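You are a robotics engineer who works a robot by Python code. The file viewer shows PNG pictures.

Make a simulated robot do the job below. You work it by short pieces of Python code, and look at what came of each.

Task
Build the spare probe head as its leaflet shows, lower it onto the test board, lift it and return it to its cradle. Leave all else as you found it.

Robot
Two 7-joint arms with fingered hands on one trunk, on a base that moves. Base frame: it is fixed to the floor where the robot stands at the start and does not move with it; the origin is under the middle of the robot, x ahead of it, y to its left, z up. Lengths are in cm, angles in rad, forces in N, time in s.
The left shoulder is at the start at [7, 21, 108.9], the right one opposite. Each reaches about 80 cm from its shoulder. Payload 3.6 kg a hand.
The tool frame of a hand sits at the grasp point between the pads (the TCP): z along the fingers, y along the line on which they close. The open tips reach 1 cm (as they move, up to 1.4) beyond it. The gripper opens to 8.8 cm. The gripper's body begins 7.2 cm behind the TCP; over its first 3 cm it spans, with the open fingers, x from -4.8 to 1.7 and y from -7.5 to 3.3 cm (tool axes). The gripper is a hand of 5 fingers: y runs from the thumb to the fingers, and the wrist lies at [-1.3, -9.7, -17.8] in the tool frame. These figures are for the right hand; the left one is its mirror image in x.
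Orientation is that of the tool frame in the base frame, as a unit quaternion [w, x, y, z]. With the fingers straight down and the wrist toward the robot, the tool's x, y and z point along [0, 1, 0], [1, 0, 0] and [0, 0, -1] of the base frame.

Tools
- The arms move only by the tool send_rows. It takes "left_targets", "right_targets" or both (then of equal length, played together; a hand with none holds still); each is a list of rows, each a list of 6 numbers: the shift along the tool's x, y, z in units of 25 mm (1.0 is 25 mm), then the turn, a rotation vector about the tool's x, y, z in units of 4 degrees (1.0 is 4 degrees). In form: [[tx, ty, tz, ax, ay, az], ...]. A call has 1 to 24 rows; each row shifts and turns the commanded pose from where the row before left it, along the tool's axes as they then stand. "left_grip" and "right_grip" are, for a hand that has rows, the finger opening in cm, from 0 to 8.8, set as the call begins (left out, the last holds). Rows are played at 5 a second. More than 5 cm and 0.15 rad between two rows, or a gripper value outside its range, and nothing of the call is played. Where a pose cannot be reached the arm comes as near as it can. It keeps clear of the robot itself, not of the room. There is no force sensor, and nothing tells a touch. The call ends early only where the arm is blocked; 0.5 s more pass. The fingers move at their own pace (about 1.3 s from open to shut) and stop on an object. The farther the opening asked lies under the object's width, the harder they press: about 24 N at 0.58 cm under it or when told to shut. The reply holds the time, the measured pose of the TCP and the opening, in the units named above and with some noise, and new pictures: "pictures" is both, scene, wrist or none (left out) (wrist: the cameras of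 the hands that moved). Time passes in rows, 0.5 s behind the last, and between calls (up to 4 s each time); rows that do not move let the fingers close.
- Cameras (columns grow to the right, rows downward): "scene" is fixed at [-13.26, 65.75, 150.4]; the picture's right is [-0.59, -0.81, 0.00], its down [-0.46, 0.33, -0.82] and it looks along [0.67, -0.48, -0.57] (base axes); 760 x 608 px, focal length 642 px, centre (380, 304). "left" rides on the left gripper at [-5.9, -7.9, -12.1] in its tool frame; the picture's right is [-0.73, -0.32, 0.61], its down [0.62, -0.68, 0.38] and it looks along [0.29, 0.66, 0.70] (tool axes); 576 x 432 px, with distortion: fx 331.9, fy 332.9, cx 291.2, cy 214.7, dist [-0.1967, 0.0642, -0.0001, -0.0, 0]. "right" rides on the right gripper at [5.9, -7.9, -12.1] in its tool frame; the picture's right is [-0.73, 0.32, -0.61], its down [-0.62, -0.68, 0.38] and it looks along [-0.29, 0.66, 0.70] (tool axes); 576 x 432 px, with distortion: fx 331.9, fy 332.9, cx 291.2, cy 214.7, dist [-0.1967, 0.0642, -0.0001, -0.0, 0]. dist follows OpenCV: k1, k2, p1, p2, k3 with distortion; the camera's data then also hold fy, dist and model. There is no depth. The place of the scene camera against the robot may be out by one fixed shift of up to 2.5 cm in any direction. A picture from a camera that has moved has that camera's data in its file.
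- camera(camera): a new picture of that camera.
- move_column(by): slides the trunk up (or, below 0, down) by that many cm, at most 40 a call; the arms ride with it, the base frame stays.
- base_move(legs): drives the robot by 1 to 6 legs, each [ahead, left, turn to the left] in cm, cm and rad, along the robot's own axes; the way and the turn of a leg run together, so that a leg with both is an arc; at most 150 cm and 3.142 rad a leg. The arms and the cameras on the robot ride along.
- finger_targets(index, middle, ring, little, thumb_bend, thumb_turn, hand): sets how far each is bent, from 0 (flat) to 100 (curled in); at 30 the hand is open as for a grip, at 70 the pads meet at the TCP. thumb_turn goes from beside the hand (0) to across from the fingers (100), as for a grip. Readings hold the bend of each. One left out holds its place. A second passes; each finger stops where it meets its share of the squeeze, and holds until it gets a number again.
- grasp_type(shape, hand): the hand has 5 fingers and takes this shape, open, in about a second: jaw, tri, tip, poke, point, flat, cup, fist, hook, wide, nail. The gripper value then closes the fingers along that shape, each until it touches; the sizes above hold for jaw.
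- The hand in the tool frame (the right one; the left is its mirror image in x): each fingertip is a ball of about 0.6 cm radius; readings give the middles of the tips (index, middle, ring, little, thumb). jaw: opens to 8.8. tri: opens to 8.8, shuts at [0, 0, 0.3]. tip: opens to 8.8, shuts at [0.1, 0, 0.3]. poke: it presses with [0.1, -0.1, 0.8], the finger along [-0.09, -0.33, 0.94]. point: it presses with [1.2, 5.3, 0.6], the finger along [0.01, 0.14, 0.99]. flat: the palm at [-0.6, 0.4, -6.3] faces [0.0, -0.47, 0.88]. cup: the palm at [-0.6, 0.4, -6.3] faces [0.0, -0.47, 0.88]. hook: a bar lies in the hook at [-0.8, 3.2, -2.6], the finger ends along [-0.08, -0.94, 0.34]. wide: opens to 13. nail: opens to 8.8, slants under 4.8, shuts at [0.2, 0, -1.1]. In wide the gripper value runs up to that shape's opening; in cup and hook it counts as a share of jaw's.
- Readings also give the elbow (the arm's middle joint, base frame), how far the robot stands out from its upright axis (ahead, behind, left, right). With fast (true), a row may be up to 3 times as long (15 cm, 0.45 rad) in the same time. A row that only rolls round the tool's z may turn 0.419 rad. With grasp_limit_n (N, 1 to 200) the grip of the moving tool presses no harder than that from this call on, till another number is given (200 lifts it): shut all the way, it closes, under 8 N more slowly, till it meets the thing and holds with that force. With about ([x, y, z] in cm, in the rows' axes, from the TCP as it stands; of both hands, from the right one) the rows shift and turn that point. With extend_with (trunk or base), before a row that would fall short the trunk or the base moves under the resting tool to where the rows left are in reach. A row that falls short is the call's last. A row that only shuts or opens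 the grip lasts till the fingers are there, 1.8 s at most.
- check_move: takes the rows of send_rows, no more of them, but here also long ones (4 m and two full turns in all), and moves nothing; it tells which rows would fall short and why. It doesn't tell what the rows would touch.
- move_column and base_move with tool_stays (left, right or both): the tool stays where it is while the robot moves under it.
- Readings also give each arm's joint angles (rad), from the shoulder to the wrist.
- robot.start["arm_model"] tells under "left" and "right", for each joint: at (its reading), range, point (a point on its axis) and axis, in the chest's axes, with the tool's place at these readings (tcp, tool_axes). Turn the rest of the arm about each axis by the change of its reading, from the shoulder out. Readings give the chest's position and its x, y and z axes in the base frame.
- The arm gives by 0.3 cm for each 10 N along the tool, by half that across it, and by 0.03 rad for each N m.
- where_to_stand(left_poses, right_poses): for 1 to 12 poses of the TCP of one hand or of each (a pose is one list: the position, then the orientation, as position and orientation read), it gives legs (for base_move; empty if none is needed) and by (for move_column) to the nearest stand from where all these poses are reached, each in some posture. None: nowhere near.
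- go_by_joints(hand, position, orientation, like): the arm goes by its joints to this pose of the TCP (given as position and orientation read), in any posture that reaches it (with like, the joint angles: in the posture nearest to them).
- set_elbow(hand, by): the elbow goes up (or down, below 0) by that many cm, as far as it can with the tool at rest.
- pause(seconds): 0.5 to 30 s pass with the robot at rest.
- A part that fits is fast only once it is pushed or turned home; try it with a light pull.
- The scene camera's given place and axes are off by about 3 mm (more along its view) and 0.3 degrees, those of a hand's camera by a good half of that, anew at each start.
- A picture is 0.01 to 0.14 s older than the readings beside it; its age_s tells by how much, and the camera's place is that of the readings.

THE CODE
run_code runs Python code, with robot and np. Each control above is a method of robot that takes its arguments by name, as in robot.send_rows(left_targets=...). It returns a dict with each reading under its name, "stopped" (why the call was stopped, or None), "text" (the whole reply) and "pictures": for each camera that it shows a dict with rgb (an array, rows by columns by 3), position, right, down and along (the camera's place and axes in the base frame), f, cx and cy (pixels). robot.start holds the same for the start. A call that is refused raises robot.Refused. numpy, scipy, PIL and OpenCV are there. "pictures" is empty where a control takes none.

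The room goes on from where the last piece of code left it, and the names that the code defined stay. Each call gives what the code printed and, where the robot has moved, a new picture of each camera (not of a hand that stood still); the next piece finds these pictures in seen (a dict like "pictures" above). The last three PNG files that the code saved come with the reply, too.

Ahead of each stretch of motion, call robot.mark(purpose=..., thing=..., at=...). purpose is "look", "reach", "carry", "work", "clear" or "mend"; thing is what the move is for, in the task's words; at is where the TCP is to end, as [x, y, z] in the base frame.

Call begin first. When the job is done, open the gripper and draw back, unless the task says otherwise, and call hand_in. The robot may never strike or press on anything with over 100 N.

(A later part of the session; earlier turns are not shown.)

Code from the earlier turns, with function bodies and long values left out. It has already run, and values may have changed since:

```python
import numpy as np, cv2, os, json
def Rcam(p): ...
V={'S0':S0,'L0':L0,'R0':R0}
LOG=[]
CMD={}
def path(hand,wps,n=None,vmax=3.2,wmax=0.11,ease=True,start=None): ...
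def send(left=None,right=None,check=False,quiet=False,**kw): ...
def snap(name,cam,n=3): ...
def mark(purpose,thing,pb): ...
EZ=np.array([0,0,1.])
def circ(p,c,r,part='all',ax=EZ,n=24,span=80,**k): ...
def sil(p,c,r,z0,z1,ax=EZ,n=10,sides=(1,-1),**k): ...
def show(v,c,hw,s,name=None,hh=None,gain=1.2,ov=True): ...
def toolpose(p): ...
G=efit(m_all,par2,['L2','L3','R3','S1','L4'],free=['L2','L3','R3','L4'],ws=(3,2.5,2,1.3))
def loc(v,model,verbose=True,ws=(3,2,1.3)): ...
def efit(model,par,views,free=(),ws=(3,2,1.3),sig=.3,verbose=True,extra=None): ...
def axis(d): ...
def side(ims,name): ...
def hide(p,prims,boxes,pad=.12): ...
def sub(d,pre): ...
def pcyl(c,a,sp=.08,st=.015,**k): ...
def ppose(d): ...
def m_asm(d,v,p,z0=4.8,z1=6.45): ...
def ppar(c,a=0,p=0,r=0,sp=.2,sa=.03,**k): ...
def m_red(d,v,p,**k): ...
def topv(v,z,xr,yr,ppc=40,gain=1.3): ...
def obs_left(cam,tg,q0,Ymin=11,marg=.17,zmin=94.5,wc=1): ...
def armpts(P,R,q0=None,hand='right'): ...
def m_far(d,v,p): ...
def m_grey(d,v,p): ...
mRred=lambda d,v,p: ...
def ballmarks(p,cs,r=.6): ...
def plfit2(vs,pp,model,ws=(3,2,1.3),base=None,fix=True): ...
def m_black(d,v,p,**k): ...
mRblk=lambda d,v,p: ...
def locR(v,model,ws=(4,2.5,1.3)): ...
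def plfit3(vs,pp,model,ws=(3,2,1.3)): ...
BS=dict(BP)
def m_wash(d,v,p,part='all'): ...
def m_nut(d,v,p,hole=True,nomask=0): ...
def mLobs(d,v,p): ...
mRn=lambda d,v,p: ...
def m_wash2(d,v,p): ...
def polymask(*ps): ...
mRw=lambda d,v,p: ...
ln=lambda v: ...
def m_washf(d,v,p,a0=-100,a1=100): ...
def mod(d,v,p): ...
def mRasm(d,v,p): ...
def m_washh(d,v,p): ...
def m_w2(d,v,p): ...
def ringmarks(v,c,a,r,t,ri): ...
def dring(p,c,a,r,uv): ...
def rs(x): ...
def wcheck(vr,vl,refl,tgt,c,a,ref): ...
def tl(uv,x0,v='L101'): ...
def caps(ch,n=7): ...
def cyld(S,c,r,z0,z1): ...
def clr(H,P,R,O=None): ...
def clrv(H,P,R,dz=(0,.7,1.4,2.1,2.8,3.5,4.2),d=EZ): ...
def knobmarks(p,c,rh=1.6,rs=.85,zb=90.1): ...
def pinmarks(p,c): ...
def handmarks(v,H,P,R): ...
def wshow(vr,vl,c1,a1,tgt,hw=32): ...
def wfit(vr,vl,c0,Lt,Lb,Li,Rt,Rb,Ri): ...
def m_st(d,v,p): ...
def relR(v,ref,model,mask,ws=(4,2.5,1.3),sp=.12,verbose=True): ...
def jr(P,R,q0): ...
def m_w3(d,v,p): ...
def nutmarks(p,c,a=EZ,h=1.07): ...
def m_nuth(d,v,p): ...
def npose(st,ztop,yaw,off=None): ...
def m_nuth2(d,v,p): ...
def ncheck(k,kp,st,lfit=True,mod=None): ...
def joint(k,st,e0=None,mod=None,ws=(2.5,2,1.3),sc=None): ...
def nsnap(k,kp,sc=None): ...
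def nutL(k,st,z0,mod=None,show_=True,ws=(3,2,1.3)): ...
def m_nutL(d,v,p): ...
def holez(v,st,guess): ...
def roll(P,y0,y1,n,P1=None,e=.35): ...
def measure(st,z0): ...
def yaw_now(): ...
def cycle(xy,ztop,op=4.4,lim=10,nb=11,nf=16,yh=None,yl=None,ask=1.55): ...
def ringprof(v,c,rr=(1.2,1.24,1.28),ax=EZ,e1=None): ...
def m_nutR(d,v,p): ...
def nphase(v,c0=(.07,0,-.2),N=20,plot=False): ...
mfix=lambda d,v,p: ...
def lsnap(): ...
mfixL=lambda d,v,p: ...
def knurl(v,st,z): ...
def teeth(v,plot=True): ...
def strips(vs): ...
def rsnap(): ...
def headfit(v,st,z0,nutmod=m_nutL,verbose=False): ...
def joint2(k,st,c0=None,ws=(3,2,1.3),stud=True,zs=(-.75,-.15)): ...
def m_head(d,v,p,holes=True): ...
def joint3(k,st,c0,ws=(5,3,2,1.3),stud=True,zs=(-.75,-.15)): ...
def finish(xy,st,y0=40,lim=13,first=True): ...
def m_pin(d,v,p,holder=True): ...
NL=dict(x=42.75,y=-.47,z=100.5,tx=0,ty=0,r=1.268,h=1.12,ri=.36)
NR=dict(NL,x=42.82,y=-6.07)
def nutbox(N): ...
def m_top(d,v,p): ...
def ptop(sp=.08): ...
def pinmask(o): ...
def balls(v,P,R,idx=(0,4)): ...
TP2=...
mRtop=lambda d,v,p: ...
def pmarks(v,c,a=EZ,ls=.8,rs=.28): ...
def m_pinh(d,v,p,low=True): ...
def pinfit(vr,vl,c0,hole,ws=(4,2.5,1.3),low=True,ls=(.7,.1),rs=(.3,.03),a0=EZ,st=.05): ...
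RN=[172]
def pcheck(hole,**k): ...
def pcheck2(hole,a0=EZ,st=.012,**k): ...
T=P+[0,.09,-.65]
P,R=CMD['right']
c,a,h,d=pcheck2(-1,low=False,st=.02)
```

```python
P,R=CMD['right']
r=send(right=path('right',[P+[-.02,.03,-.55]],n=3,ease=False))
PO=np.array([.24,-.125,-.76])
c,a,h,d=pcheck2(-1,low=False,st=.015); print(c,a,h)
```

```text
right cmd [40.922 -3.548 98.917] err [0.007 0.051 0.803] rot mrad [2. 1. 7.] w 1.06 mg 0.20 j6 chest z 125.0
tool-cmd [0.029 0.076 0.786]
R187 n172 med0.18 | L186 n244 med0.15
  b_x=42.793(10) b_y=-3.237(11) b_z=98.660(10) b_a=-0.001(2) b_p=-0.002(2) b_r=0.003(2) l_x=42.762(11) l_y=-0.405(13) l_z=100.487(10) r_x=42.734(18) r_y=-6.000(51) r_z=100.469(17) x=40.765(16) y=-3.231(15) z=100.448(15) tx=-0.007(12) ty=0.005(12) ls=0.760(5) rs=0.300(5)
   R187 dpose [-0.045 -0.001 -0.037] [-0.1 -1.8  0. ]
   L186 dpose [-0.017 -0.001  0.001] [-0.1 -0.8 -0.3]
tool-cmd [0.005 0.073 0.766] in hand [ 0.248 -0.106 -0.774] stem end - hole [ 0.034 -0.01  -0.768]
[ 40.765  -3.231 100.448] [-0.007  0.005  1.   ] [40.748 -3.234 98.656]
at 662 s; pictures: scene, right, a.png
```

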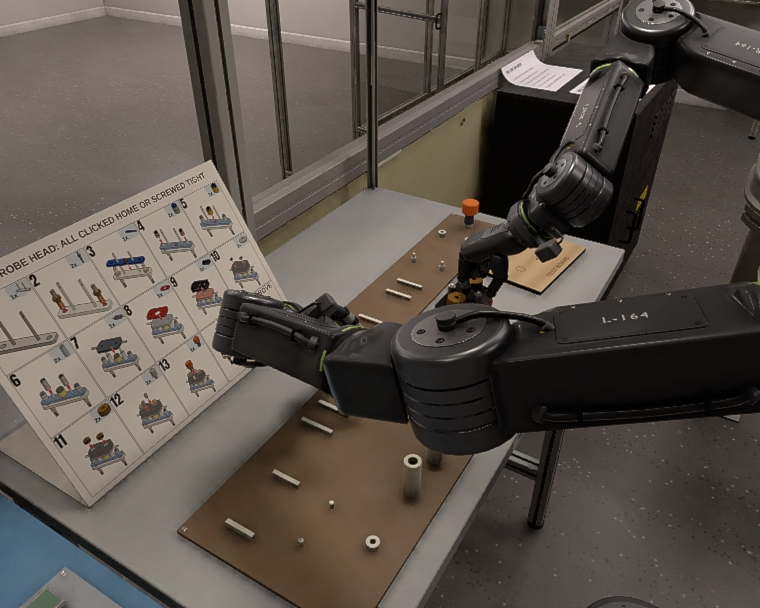

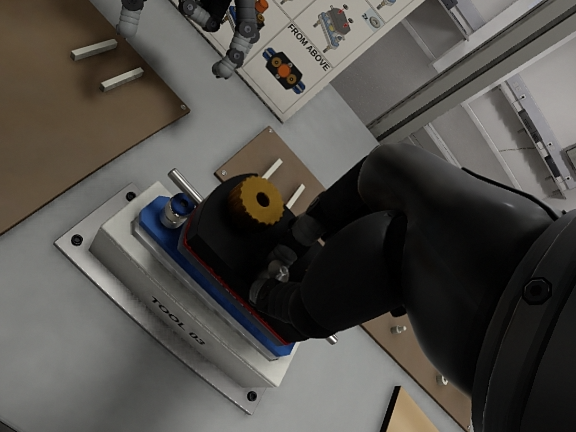

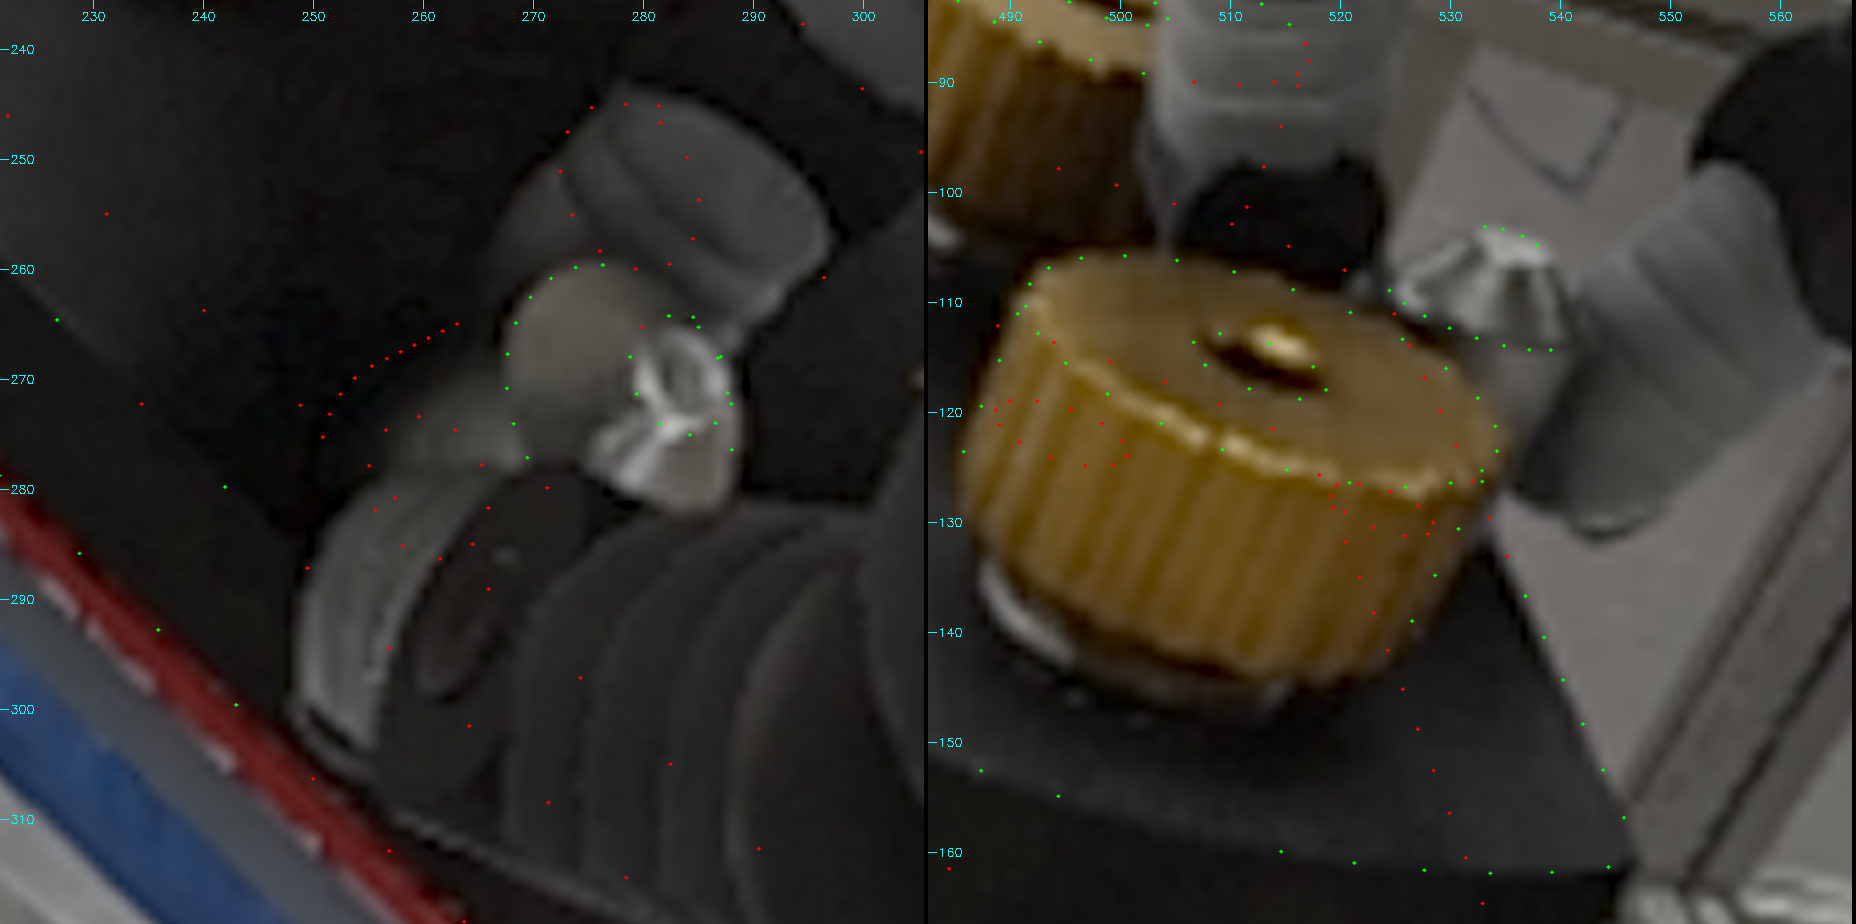

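```python
P,R=CMD['right']
T=P+[0,-.03,0]; T[2]=100.15
mark('work','second silver pin: light pull to check it holds',T)
r=send(right=path('right',[T],n=5,ease=False))
PO=np.array([.24,-.125,-.62])
_pt=ptop
def ptop(sp=.08):
    par=_pt(sp); par['b_z']=(BS['z'],.1); par['b_p']=(0,.02); par['b_r']=(0,.02); par['l_z']=(NL['z'],.1); par['r_z']=(NR['z'],.1); return par
c,a,h,d=pcheck2(-1,low=False,st=.015); print(c,a,h)
```

```text
right cmd [ 40.922  -3.578 100.15 ] err [-0.01   0.012 -0.03 ] rot mrad [-0.  4.  7.] w 1.0 mg 0.19 j6 chest z 124.91
tool-cmd [0.439 0.05  0.344]
R188 n140 med0.26 | L187 n235 med0.20
  b_x=42.850(13) b_y=-3.250(13) b_z=98.653(15) b_a=0.005(2) b_p=0.012(2) b_r=0.010(2) l_x=42.808(14) l_y=-0.452(14) l_z=100.481(15) r_x=42.819(20) r_y=-6.014(58) r_z=100.449(22) x=41.185(22) y=-3.286(20) z=101.050(22) tx=-0.001(12) ty=-0.008(12) ls=0.760(5) rs=0.300(5)
   R188 dpose [ 0.189 -0.066 -0.117] [-1.5  7.2  4.3]
   L187 dpose [ 0.016 -0.004  0.019] [0.6 0.6 0.5]
tool-cmd [0.562 0.003 0.171] in hand [ 0.317 -0.253 -0.734] stem end - hole [ 0.382 -0.006 -0.187]
[ 41.185  -3.286 101.05 ] [-0.001 -0.008  1.   ] [40.806 -3.26  98.677]
at 664 s; pictures: scene, right, a.png
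```

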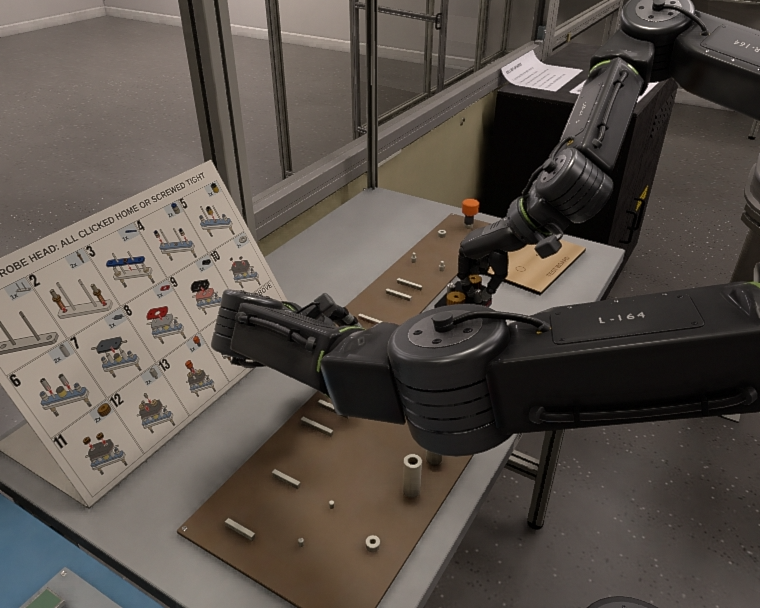

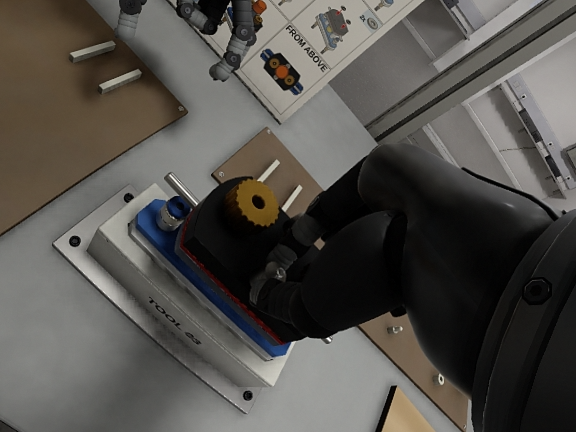

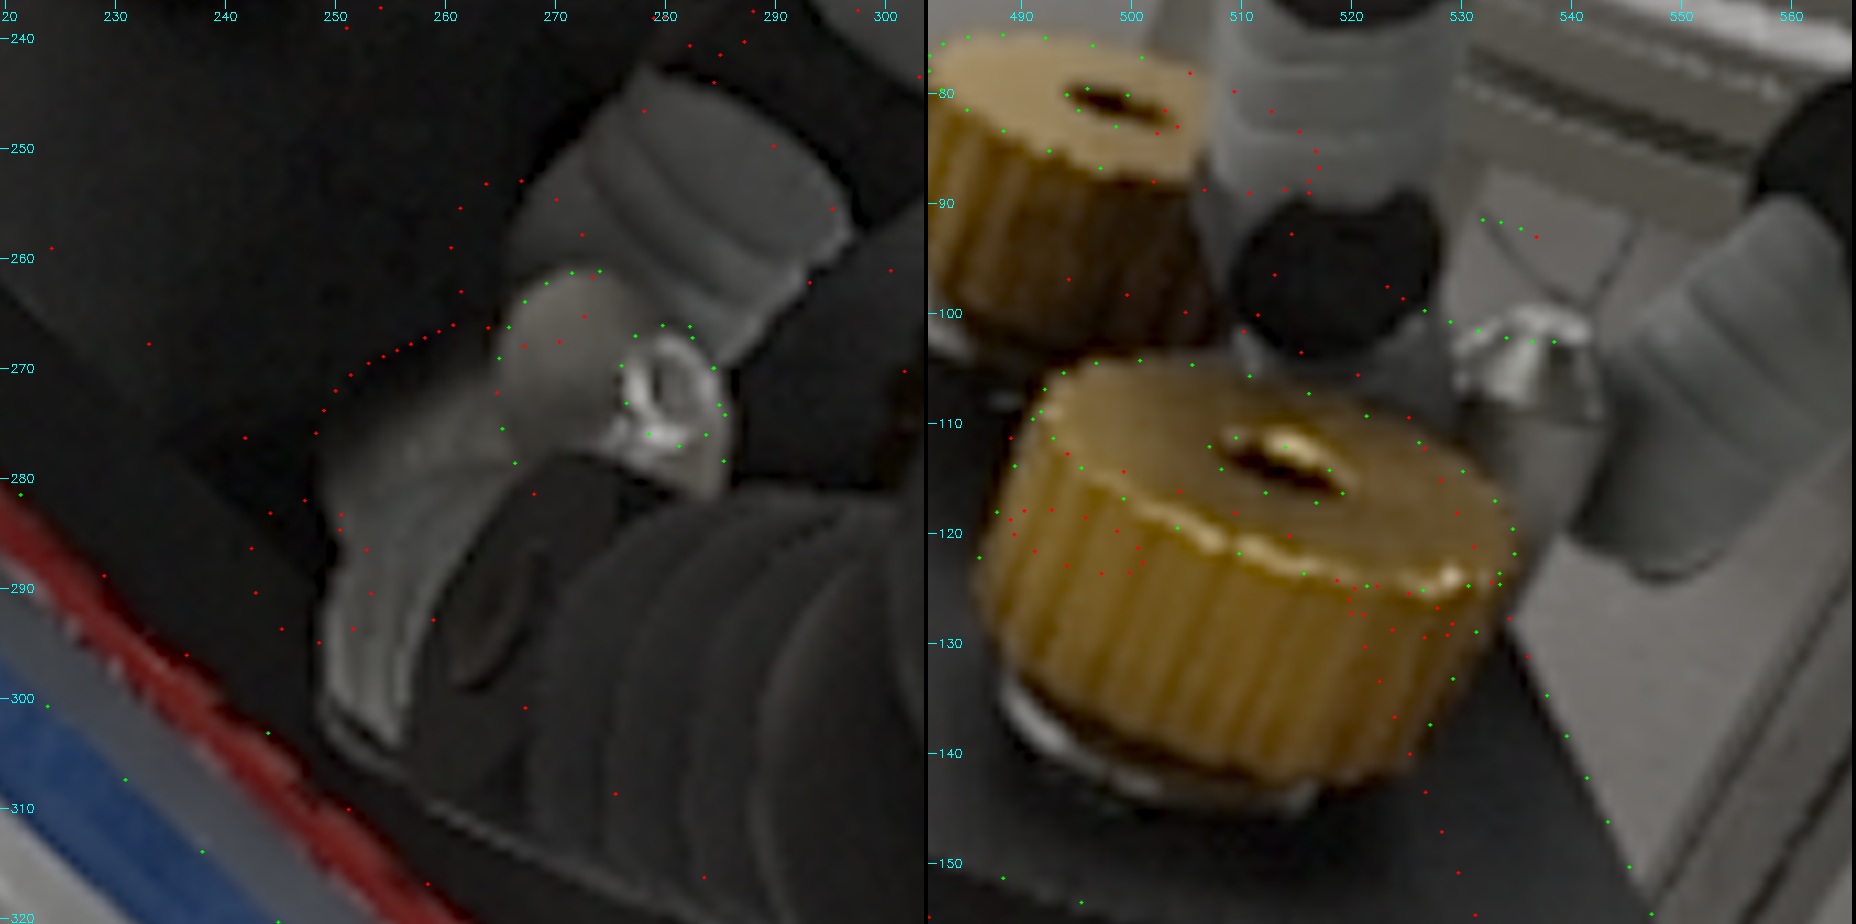

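```python
vr,vl='R188','L187'
P,R=relR(vr,'R187',mfix,TP2)
l0='L186'
print(V[vl]['position']-V[l0]['position'])
loc(vl,mfixL,verbose=True)
def headrel(d):
    B=dict(BS); B.update(sub(d,'b_')); return ppose(B)
cb0,Rb0=ppose(BS)
relN=[Rb0.T@(np.array([N['x'],N['y'],N['z']])-cb0) for N in (NL,NR)]; print(relN)
def m_rig(d,v,p,pins=(1,),zp=1.79):
    B=dict(BS); B.update(sub(d,'b_')); cb,Rb=ppose(B); a=Rb[:,2]
    cs=[cb+Rb@q for q in relN]; bx=[(c-a*.7,Rb,(1.1,1.1,.75)) for c in cs]
    o=hide(p,m_black(B,v,p,holes=False),bx)
    for i,c in enumerate(cs): o+=hide(p,[circ(p,c,1.268,ax=a,n=24),circ(p,c,.36,ax=a,n=8,wt=.5),sil(p,c,1.268,-1,-.15,ax=a,n=4)],bx[:1] if i else [])
    return o
par={'b_'+k:x for k,x in ppar([BS['x'],BS['y'],BS['z']+.1],a=BS['a'],sp=.2,sa=.03).items()}; par['b_p']=(0,.04); par['b_r']=(0,.02)
for v,sp,sr in ((vr,.05,.002),(vl,.03,.001)): V[v]['prior']=(V[v]['position'].copy(),Rcam(V[v])); V[v]['sp']=sp; V[v]['sr']=sr
P,R=toolpose(V[vr]); par.update(pcyl(P+R@np.array([.26,-.13,-.6]),EZ,.15,.02,ls=(.76,0),rs=(.3,0)))
def mm(d,v,p):
    c=np.array([d['x'],d['y'],d['z']]); top=m_rig(d,v,p)
    if v==vl: top=hide(p,top,[(c-[0,0,.6],np.eye(3),(1.9,.7,1.1))])
    return m_pinh(d,v,p,False)+top+mfix(G,v,p)
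d=efit(mm,par,[vr,vl],free=[vr,vl],ws=(5,4,2.5,1.3)); cb,Rb=headrel(d); c=np.array([d['x'],d['y'],d['z']]); P,R=toolpose(V[vr])
print('pin in plate frame',Rb.T@(c-cb),'in hand',R.T@(c-P),'tool-cmd',P-CMD['right'][0])
side([show(v,np.array([42,-3.2,98.5]),75,6,gain=1.7) for v in [vr,vl]],'a.png')
```

```text
R188 n90 med0.12
   R188 dpose [ 0.056 -0.029 -0.767] [-2.   1.9  0.2]
tool-cmd [ 0.04   0.023 -0.009]
[-0.005 -0.041 -0.048]
L187 n328 med0.23
   L187 dpose [-0.018 -0.01   0.007] [ 0.4 -0.9  0.1]
   tool [51.91  10.933 95.597] -cmd [-0.171 -0.253 -0.114] [-3.1 -7.9 -4.7]
[array([-0.063,  2.812,  1.823]), array([-0.067, -2.782,  1.811])]
R188 n178 med0.18 | L187 n244 med0.19
  b_x=42.868(9) b_y=-3.281(10) b_z=98.667(10) b_a=0.005(2) b_p=0.018(2) b_r=0.005(1) x=40.771(17) y=-3.326(14) z=100.650(17) tx=-0.014(15) ty=-0.005(15)
   R188 dpose [-0.037  0.007 -0.039] [-0.3 -1.6 -0. ]
   L187 dpose [0.057 0.013 0.03 ] [0.4 2.3 0.5]
pin in plate frame [-2.133 -0.025  1.945] in hand [ 0.236 -0.125 -0.54 ] tool-cmd [ 0.021  0.026 -0.031]
at 664 s; pictures: a.png
```

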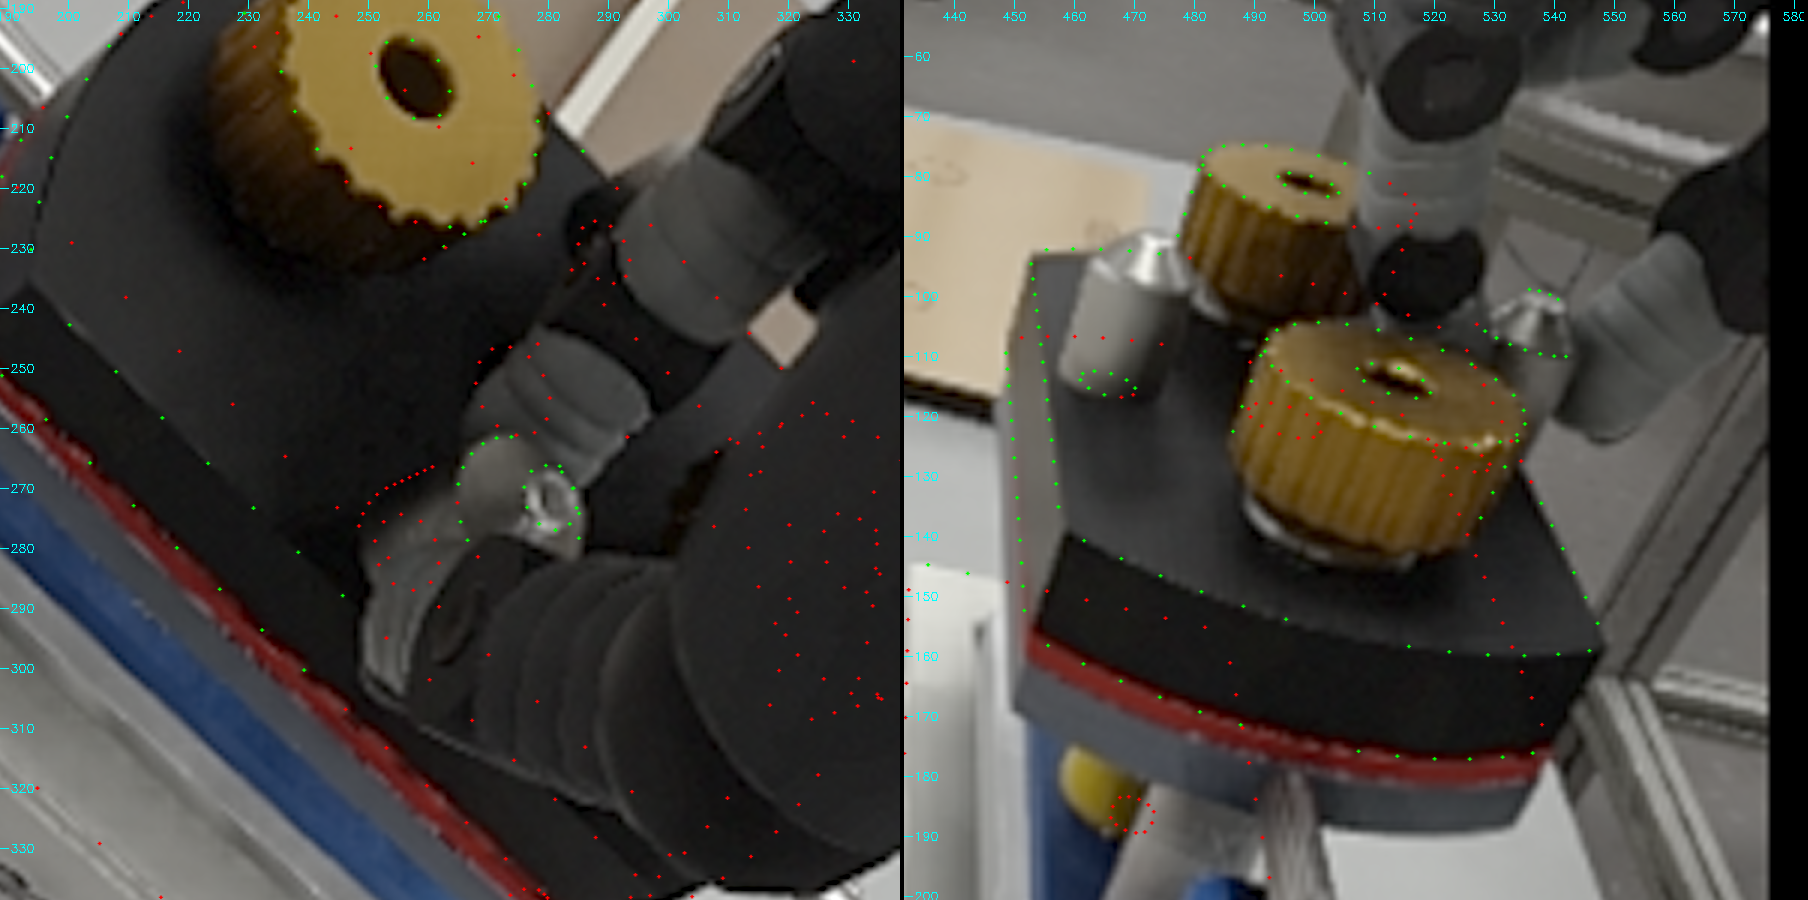

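```python
def shift(a,b,box,init=(0,0)):
    x0,y0,x1,y1=box
    A=cv2.cvtColor(V[a]['rgbf'].astype(np.float32),cv2.COLOR_RGB2GRAY); B=cv2.cvtColor(V[b]['rgbf'].astype(np.float32),cv2.COLOR_RGB2GRAY)
    s=8; A=cv2.resize(A,None,fx=s,fy=s,interpolation=cv2.INTER_CUBIC); B=cv2.resize(B,None,fx=s,fy=s,interpolation=cv2.INTER_CUBIC)
    T=A[y0*s:y1*s,x0*s:x1*s]; m=7; X0=max(0,x0-m); S=B[(y0-m)*s:(y1+m)*s,X0*s:(x1+m)*s]
    res=cv2.matchTemplate(S,T,cv2.TM_CCOEFF_NORMED); _,mx,_,l=cv2.minMaxLoc(res)
    return round(l[0]/s+X0-x0,2),round(l[1]/s-m,2),round(mx,3)
boxes={'far pin':(463,86,480,102),'right nut':(480,73,503,92),'left nut hole':(503,108,524,122),'plate near corner':(535,152,556,172),'plate far corner':(446,132,464,166),'cradle':(430,140,446,165),'pin2':(527,102,541,114),'bg':(520,25,560,55),'base':(470,215,520,250)}
for k,b in boxes.items(): print(k,shift('L186','L187',b),shift('L185','L186',b) if k!='pin2' else '')
side([show(v,(505,130),62,7,gain=1.7,ov=False) for v in ['L186','L187']],'a.png')
side([show(v,(480,200),90,5,gain=1.5,ov=False) for v in ['L186','L187']],'b.png')
```

```text
far pin (-0.12, -0.62, 0.977) (0.62, 0.0, 0.993)
right nut (-0.38, -1.25, 0.968) (0.38, 0.12, 0.985)
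left nut hole (0.25, -1.75, 0.944) (0.38, 0.12, 0.972)
plate near corner (0.0, 0.0, 0.963) (0.0, 0.0, 0.991)
plate far corner (1.12, 0.0, 0.993) (0.62, 0.0, 0.996)
cradle (1.38, -0.25, 0.97) (0.12, 0.0, 0.986)
pin2 (2.5, -4.12, 0.888) 
bg (3.88, -7.0, 0.88) (-1.88, 7.0, 0.97)
base (2.75, -0.75, 0.991) (0.5, 0.0, 0.994)
at 664 s; pictures: a.png, b.png
```

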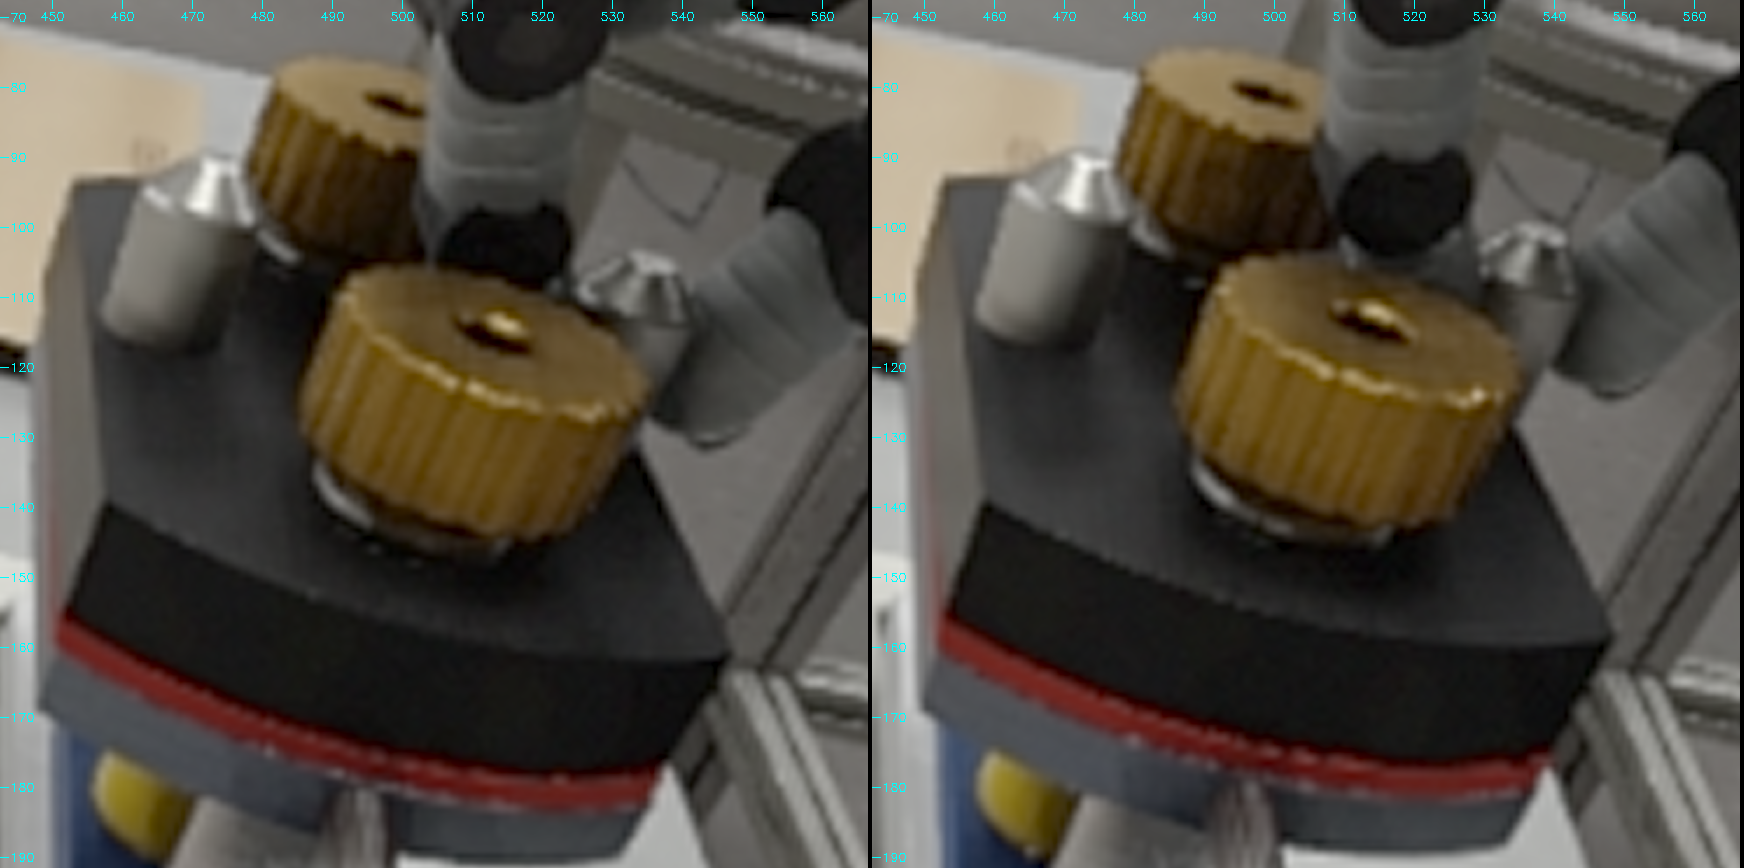

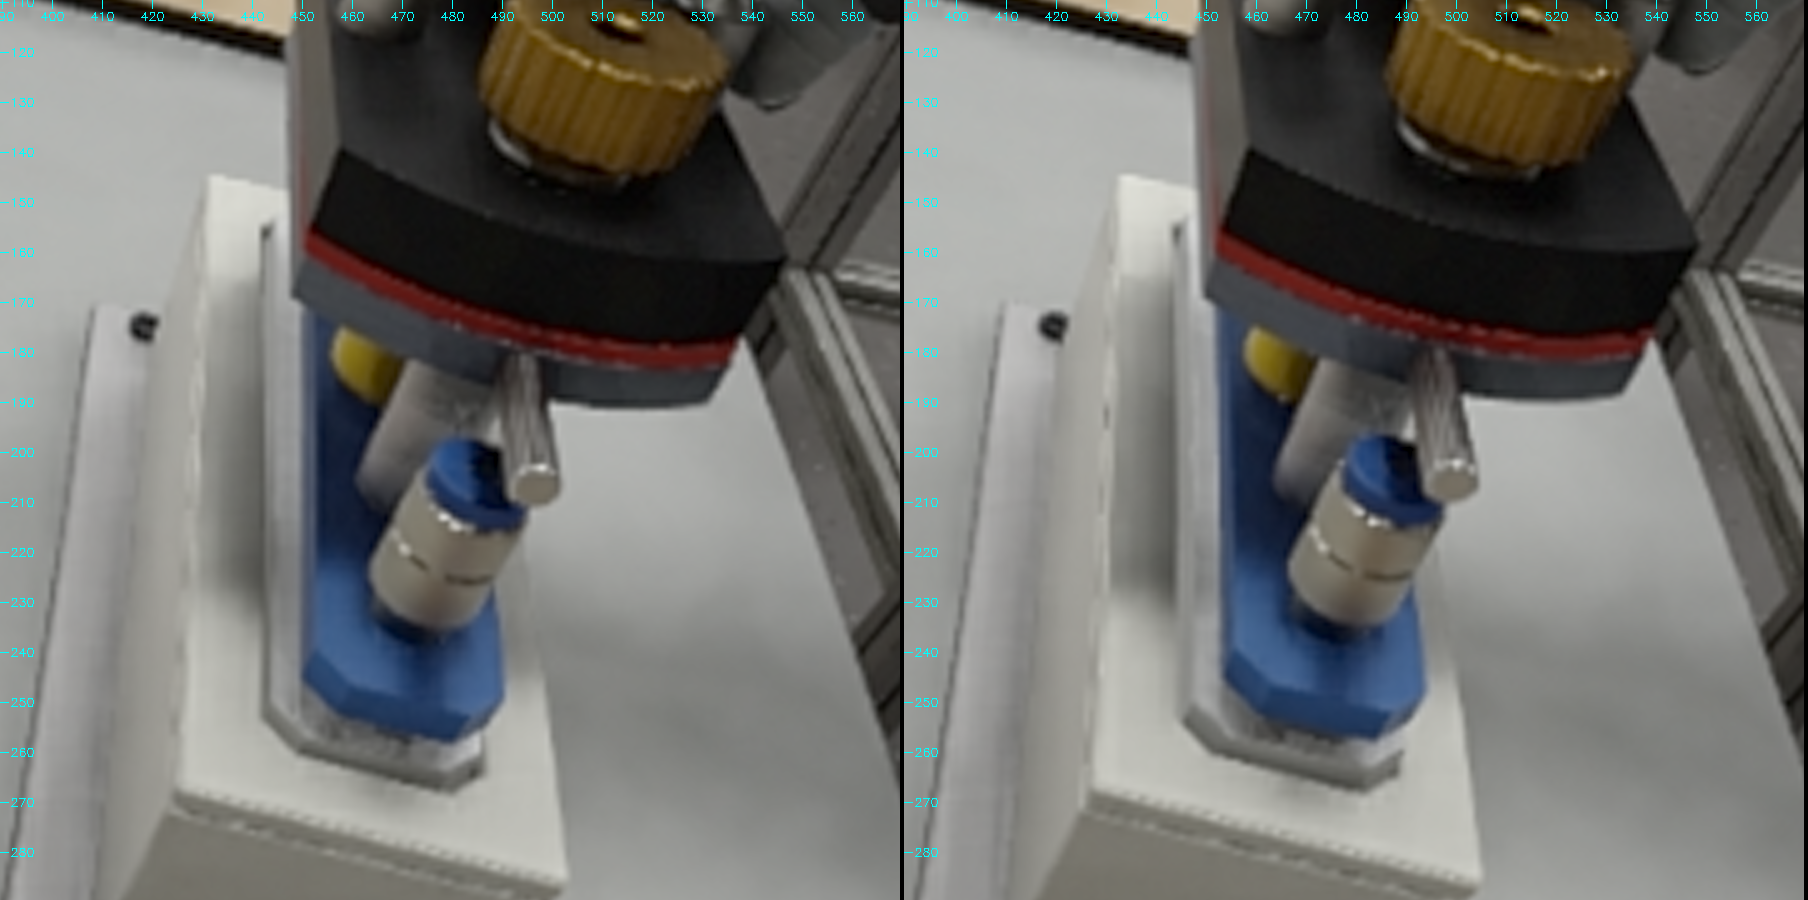

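```python
ptop=_pt
def m_pinL(d,v,p,stem=False):
    c=np.array([d['x'],d['y'],d['z']]); a=axis(d); k=dict(nomask=1); r=d['r']
    o=[circ(p,c-a*d['hc'],r,'front',ax=a,n=10,span=60,**k),circ(p,c,.2,'back',ax=a,n=4,span=50,wt=.5,**k),sil(p,c,r,-1.65,-.55,ax=a,n=8,**k),circ(p,c-a*d['hb'],r,'front',ax=a,n=14,span=70,**k)]
    return o
for v in ['L180','L181','L182','L183']:
    V[v]['prior']=(V[v]['position'].copy(),Rcam(V[v])); V[v]['sp']=.02; V[v]['sr']=.0005
    def mm(d,v,p):
        B=dict(BS); B.update(sub(d,'b_')); cb,Rb=ppose(B); c=cb+Rb@[B['pd'],0,d['zp']]
        return m_pinL(dict(x=c[0],y=c[1],z=c[2],tx=d['tx'],ty=0,r=d['r'],hc=d['hc'],hb=d['hb']),v,p)+hide(p,m_top(d,v,p),[(c-[0,0,.9],np.eye(3),(.7,.7,1))])
    par=ptop(.03); par['b_y']=(-3.232,.01); par['b_x']=(42.81,.02); par.update(zp=(1.79,.2),tx=(0,.02),r=(.585,.01),hc=(.39,.001),hb=(1.8,.2))
    d=efit(mm,par,[v],ws=(2.5,1.3)); print(v,'gap',d['zp']-d['hb'])
side([show(v,(470,105),22,20,gain=2.2,ov=o) for v,o in [('L180',False),('L180',True)]],'a.png')
```

```text
L180 n188 med0.20
  b_x=42.815(5) b_y=-3.230(10) b_z=98.668(8) b_a=-0.008(3) b_p=0.001(2) b_r=0.004(2) l_x=42.757(10) l_y=-0.412(26) l_z=100.521(11) r_x=42.742(11) r_y=-6.008(27) r_z=100.474(10) zp=1.859(11) tx=-0.005(6) r=0.594(5) hc=0.390(1) hb=1.794(12)
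L180 gap 0.06493836941404152
L181 n182 med0.23
  b_x=42.825(6) b_y=-3.233(9) b_z=98.665(9) b_a=-0.000(3) b_p=0.001(2) b_r=0.004(2) l_x=42.778(10) l_y=-0.397(26) l_z=100.506(11) r_x=42.754(11) r_y=-6.011(28) r_z=100.479(10) zp=1.826(13) tx=0.005(7) r=0.597(6) hc=0.390(1) hb=1.752(13)
L181 gap 0.07407512385509674
L182 n177 med0.22
  b_x=42.820(6) b_y=-3.231(9) b_z=98.665(8) b_a=0.000(3) b_p=-0.000(2) b_r=0.002(2) l_x=42.776(10) l_y=-0.398(26) l_z=100.493(11) r_x=42.759(12) r_y=-6.013(28) r_z=100.471(10) zp=1.804(13) tx=0.005(7) r=0.596(6) hc=0.390(1) hb=1.737(14)
L182 gap 0.06710986030456279
L183 n173 med0.21
  b_x=42.824(6) b_y=-3.231(9) b_z=98.669(8) b_a=-0.000(3) b_p=0.001(2) b_r=0.002(2) l_x=42.777(10) l_y=-0.397(26) l_z=100.501(11) r_x=42.756(12) r_y=-6.014(28) r_z=100.475(10) zp=1.810(13) tx=0.004(7) r=0.594(6) hc=0.390(1) hb=1.738(14)
L183 gap 0.07188016822581234
at 664 s; pictures: a.png
```

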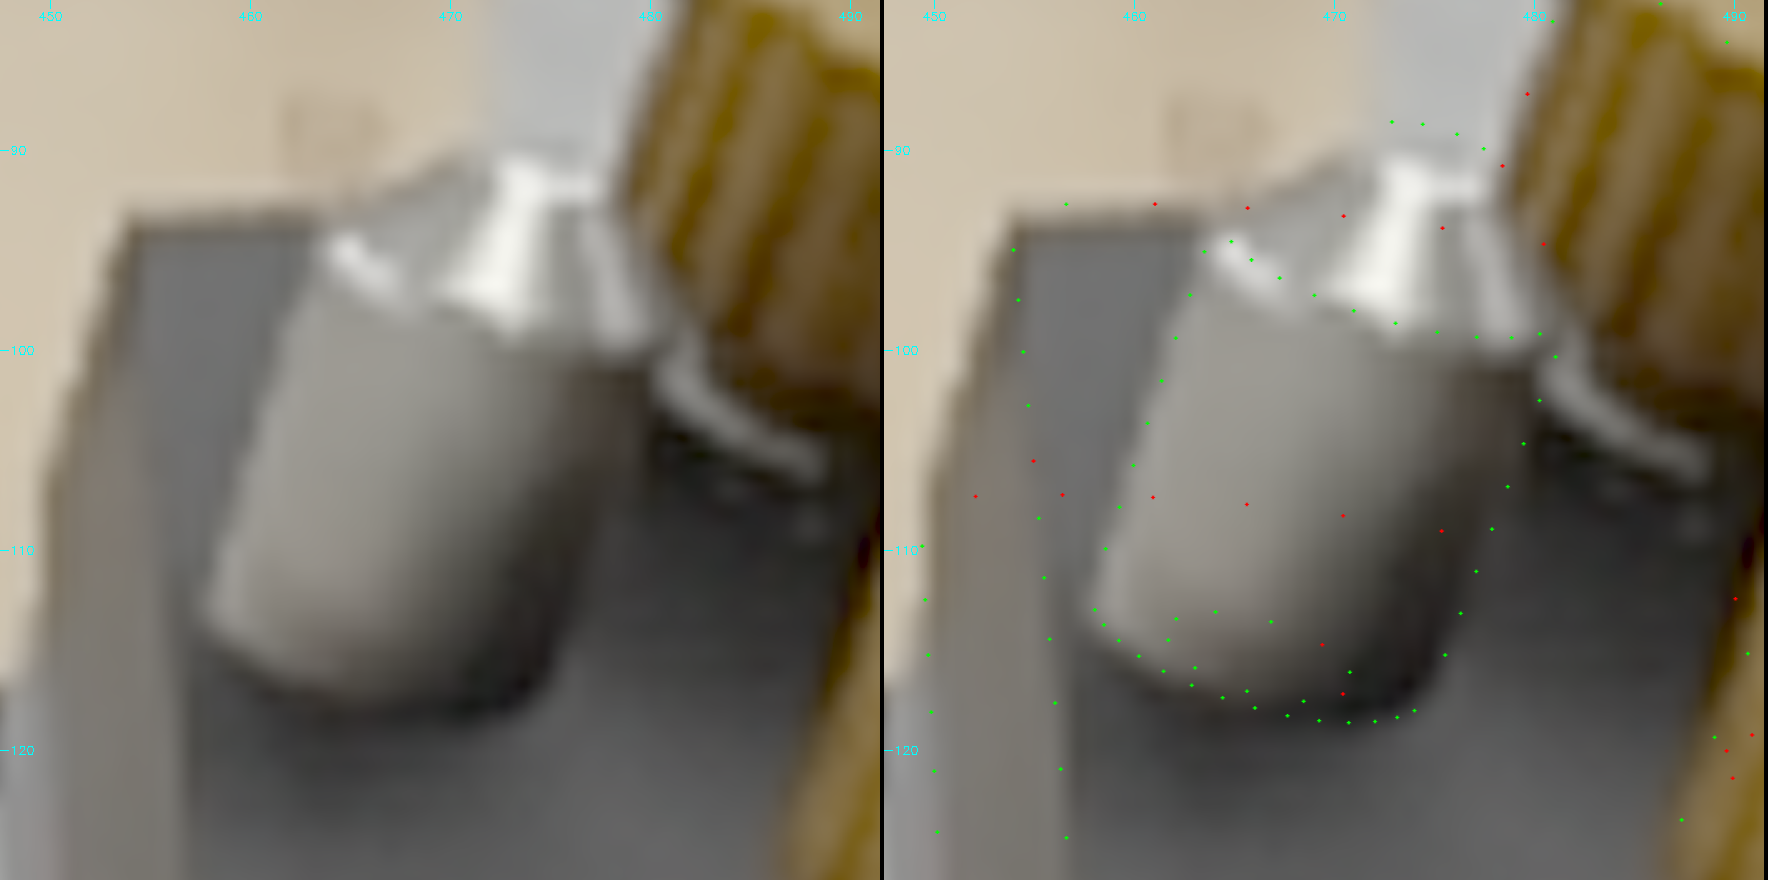

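```python
for l in LOG[-7:]: print(round(l['time'],1), l['cmd']['right'][0], l['right_fingertips'][0], l['right_fingertips'][4])
def rigfit(vr,vl,c0,init=(0,0,0,0),ws=(3,2,1.3),hole=-1,verbose=True):
    loc(vl,mfixL,verbose=False)
    for v,sp,sr in ((vr,.05,.002),(vl,.01,.0003)): V[v]['prior']=(V[v]['position'].copy(),Rcam(V[v])); V[v]['sp']=sp; V[v]['sr']=sr
    par={'b_'+k:x for k,x in ppar([BS['x']+init[0],-3.23+init[1],BS['z']+init[2]],a=0,sp=.2,sa=.03).items()}; par['b_p']=(init[3],.04); par['b_r']=(0,.02); par['zp']=(1.82,.1)
    par.update(pcyl(c0,EZ,.15,.015,ls=(.76,0),rs=(.3,0)))
    def mm(d,v,p):
        c=np.array([d['x'],d['y'],d['z']]); top=m_rig(d,v,p); cb,Rb=headrel(d); cp=cb+Rb@[-hole*BS['pd'],0,d['zp']]
        if v==vl:
            top=hide(p,top,[(c-[0,0,.3],np.eye(3),(1.9,.7,1.4)),(c+[1.5,0,1],np.eye(3),(.9,.7,1.5)),(cp-[0,0,.9],np.eye(3),(.7,.7,1))])
            if hole==-1: top+=m_pinL(dict(x=cp[0],y=cp[1],z=cp[2],tx=Rb[0,2],ty=Rb[1,2],r=.595,hc=.39,hb=1.75),v,p)
        return m_pinh(d,v,p,False)+top+mfix(G,v,p)
    d=efit(mm,par,[vr,vl],free=[vr,vl],ws=ws,verbose=verbose); cb,Rb=headrel(d); c=np.array([d['x'],d['y'],d['z']]); P,R=toolpose(V[vr])
    print('pin in plate frame',Rb.T@(c-cb),'in hand',R.T@(c-P),'tool-cmd',P-V[vr]['cmd'][0]); return c,cb,Rb,d
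rigfit('R187','L186',np.array([40.765,-3.231,100.448]))
rigfit('R188','L187',np.array([40.8,-3.3,100.68]),init=(.08,-.03,.06,.03))
side([show(v,np.array([42,-3.2,98.5]),75,6,gain=1.7) for v in ['R188','L187']],'a.png')
```

```text
657.2 [ 40.87  -3.46 101.85] [0.25, 0.78, 0.4] [0.04, -1.1, 0.2]
658.4 [ 40.997  -3.628 100.717] [0.25, 0.78, 0.4] [0.04, -1.1, 0.2]
659.1 [ 40.952  -3.478 100.517] [0.25, 0.78, 0.4] [0.04, -1.1, 0.2]
660.1 [40.952 -3.388 99.867] [0.25, 0.78, 0.4] [0.04, -1.1, 0.2]
661.6 [40.942 -3.578 99.467] [0.18, 0.76, 0.19] [0.19, -1.14, 0.13]
662.4 [40.922 -3.548 98.917] [0.21, 0.75, 0.3] [0.19, -1.14, 0.13]
663.9 [ 40.922  -3.578 100.15 ] [0.2, 0.79, 0.28] [0.19, -1.14, 0.13]
R187 n172 med0.20 | L186 n265 med0.16
  b_x=42.808(7) b_y=-3.241(10) b_z=98.654(8) b_a=-0.004(2) b_p=0.004(2) b_r=0.003(1) zp=1.845(9) x=40.774(14) y=-3.246(14) z=100.450(14) tx=-0.005(12) ty=0.004(12)
   R187 dpose [ 0.009 -0.026  0.01 ] [0.8 0.4 0.4]
   L186 dpose [-0.003  0.002 -0.002] [-0.1 -0.1 -0.1]
pin in plate frame [-2.042 -0.009  1.788] in hand [ 0.247 -0.104 -0.772] tool-cmd [0.011 0.06  0.769]
R188 n179 med0.20 | L187 n268 med0.21
  b_x=42.836(7) b_y=-3.272(10) b_z=98.650(8) b_a=0.003(2) b_p=0.015(2) b_r=0.006(1) zp=1.836(8) x=40.747(16) y=-3.322(14) z=100.625(16) tx=-0.009(12) ty=-0.003(12)
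   R188 dpose [-0.057  0.014 -0.036] [-0.4 -2.1 -0.2]
   L187 dpose [0.012 0.001 0.01 ] [0.  0.3 0.3]
pin in plate frame [-2.119 -0.033  1.943] in hand [ 0.233 -0.116 -0.53 ] tool-cmd [-0.011  0.033 -0.046]
at 664 s; pictures: a.png
```

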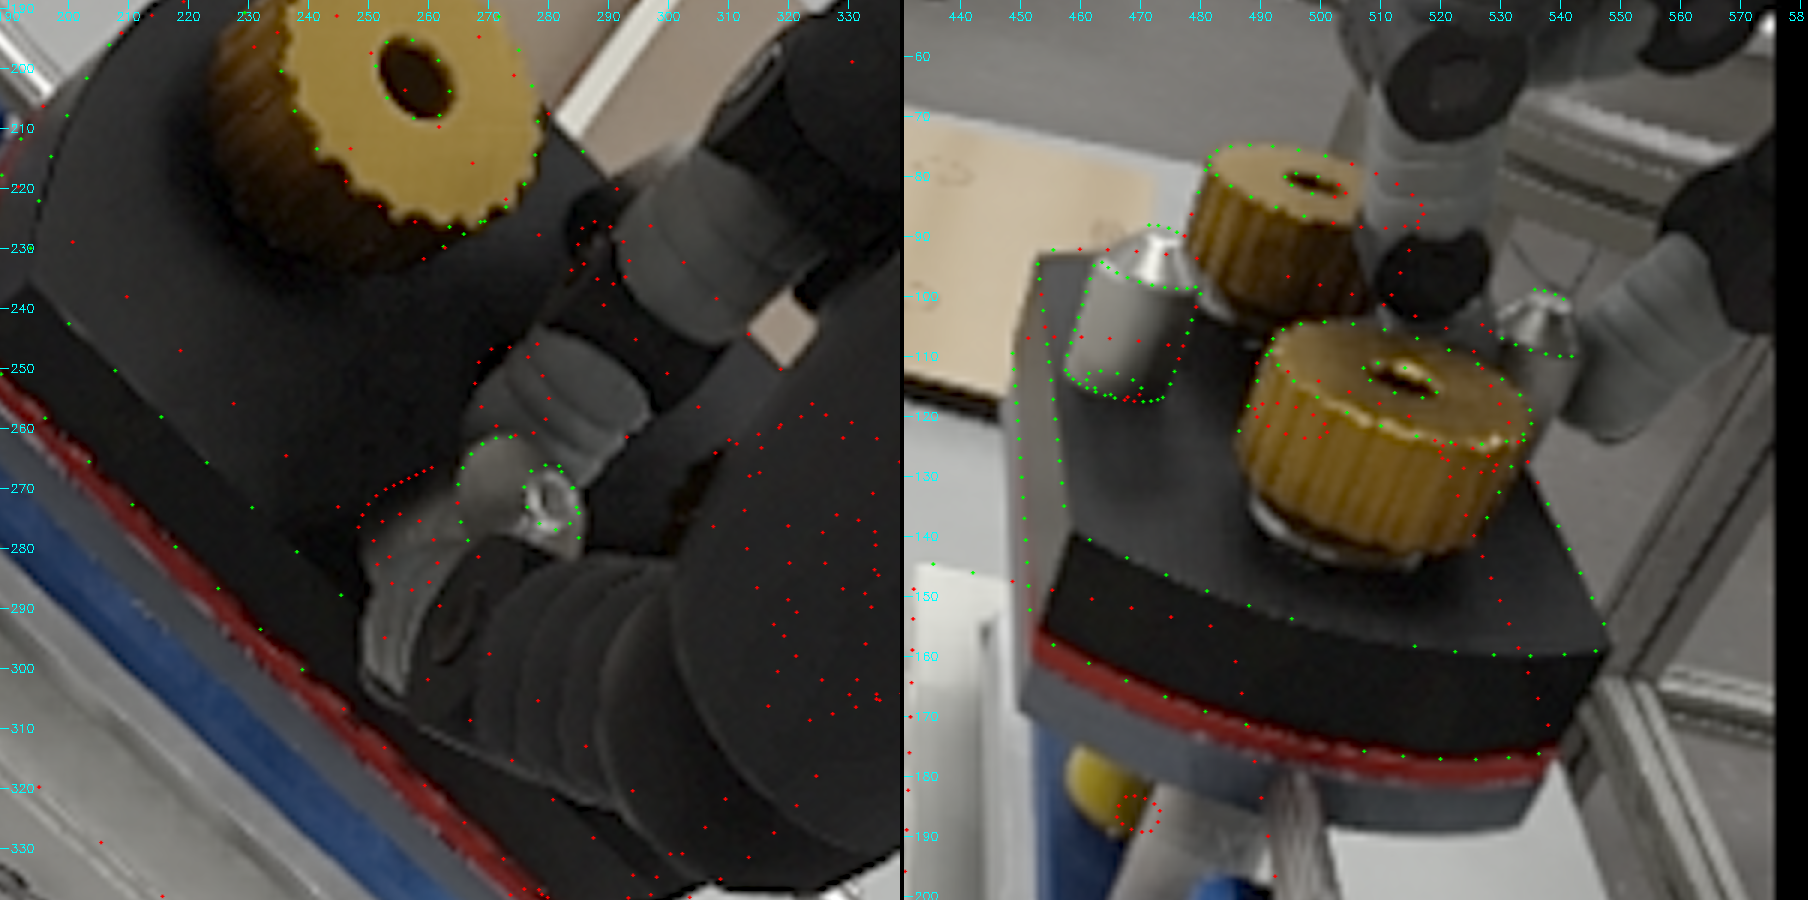

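```python
P,R=CMD['right']
r=send(right=path('right',[P+[.08,.03,.35]],n=3,ease=False))
def rcheck(hole=-1,init=(0,0,0,0),ws=(4,3,2,1.3)):
    vr='R%d'%(RN[-1]+1); snap(vr,'right',5); l=lsnap(); P,R=relR(vr,'R%d'%RN[-1],mfix,TP2,ws=(7,4,2.5,1.3),sp=.25,verbose=False); RN.append(RN[-1]+1)
    o=rigfit(vr,l,P+R@PO,init=init,ws=ws,hole=hole)
    side([show(v,np.array([42,-3.2,98.8]),65,7,gain=1.7) for v in [vr,l]],'a.png'); return o
PO=np.array([.235,-.12,-.54])
c,cb,Rb,d=rcheck(init=(.03,-.03,.05,.015))
```

```text
right cmd [ 41.002  -3.548 100.5  ] err [0.017 0.111 0.36 ] rot mrad [1. 2. 7.] w 1.01 mg 0.19 j6 chest z 125.04
tool-cmd [-0.057  0.001  0.267]
R189 n193 med0.19 | L188 n272 med0.19
  b_x=42.780(7) b_y=-3.300(9) b_z=98.637(8) b_a=0.005(1) b_p=0.006(2) b_r=0.003(1) zp=1.835(9) x=40.815(15) y=-3.339(14) z=101.385(14) tx=-0.008(11) ty=0.015(8)
   R189 dpose [ 0.033 -0.013  0.021] [0.4 1.2 0.2]
   L188 dpose [-0.007  0.003  0.005] [-0.1 -0.  -0.2]
pin in plate frame [-1.982 -0.023  2.735] in hand [ 0.222 -0.102 -0.618] tool-cmd [-0.036 -0.006  0.275]
at 665 s; pictures: scene, right, a.png
```

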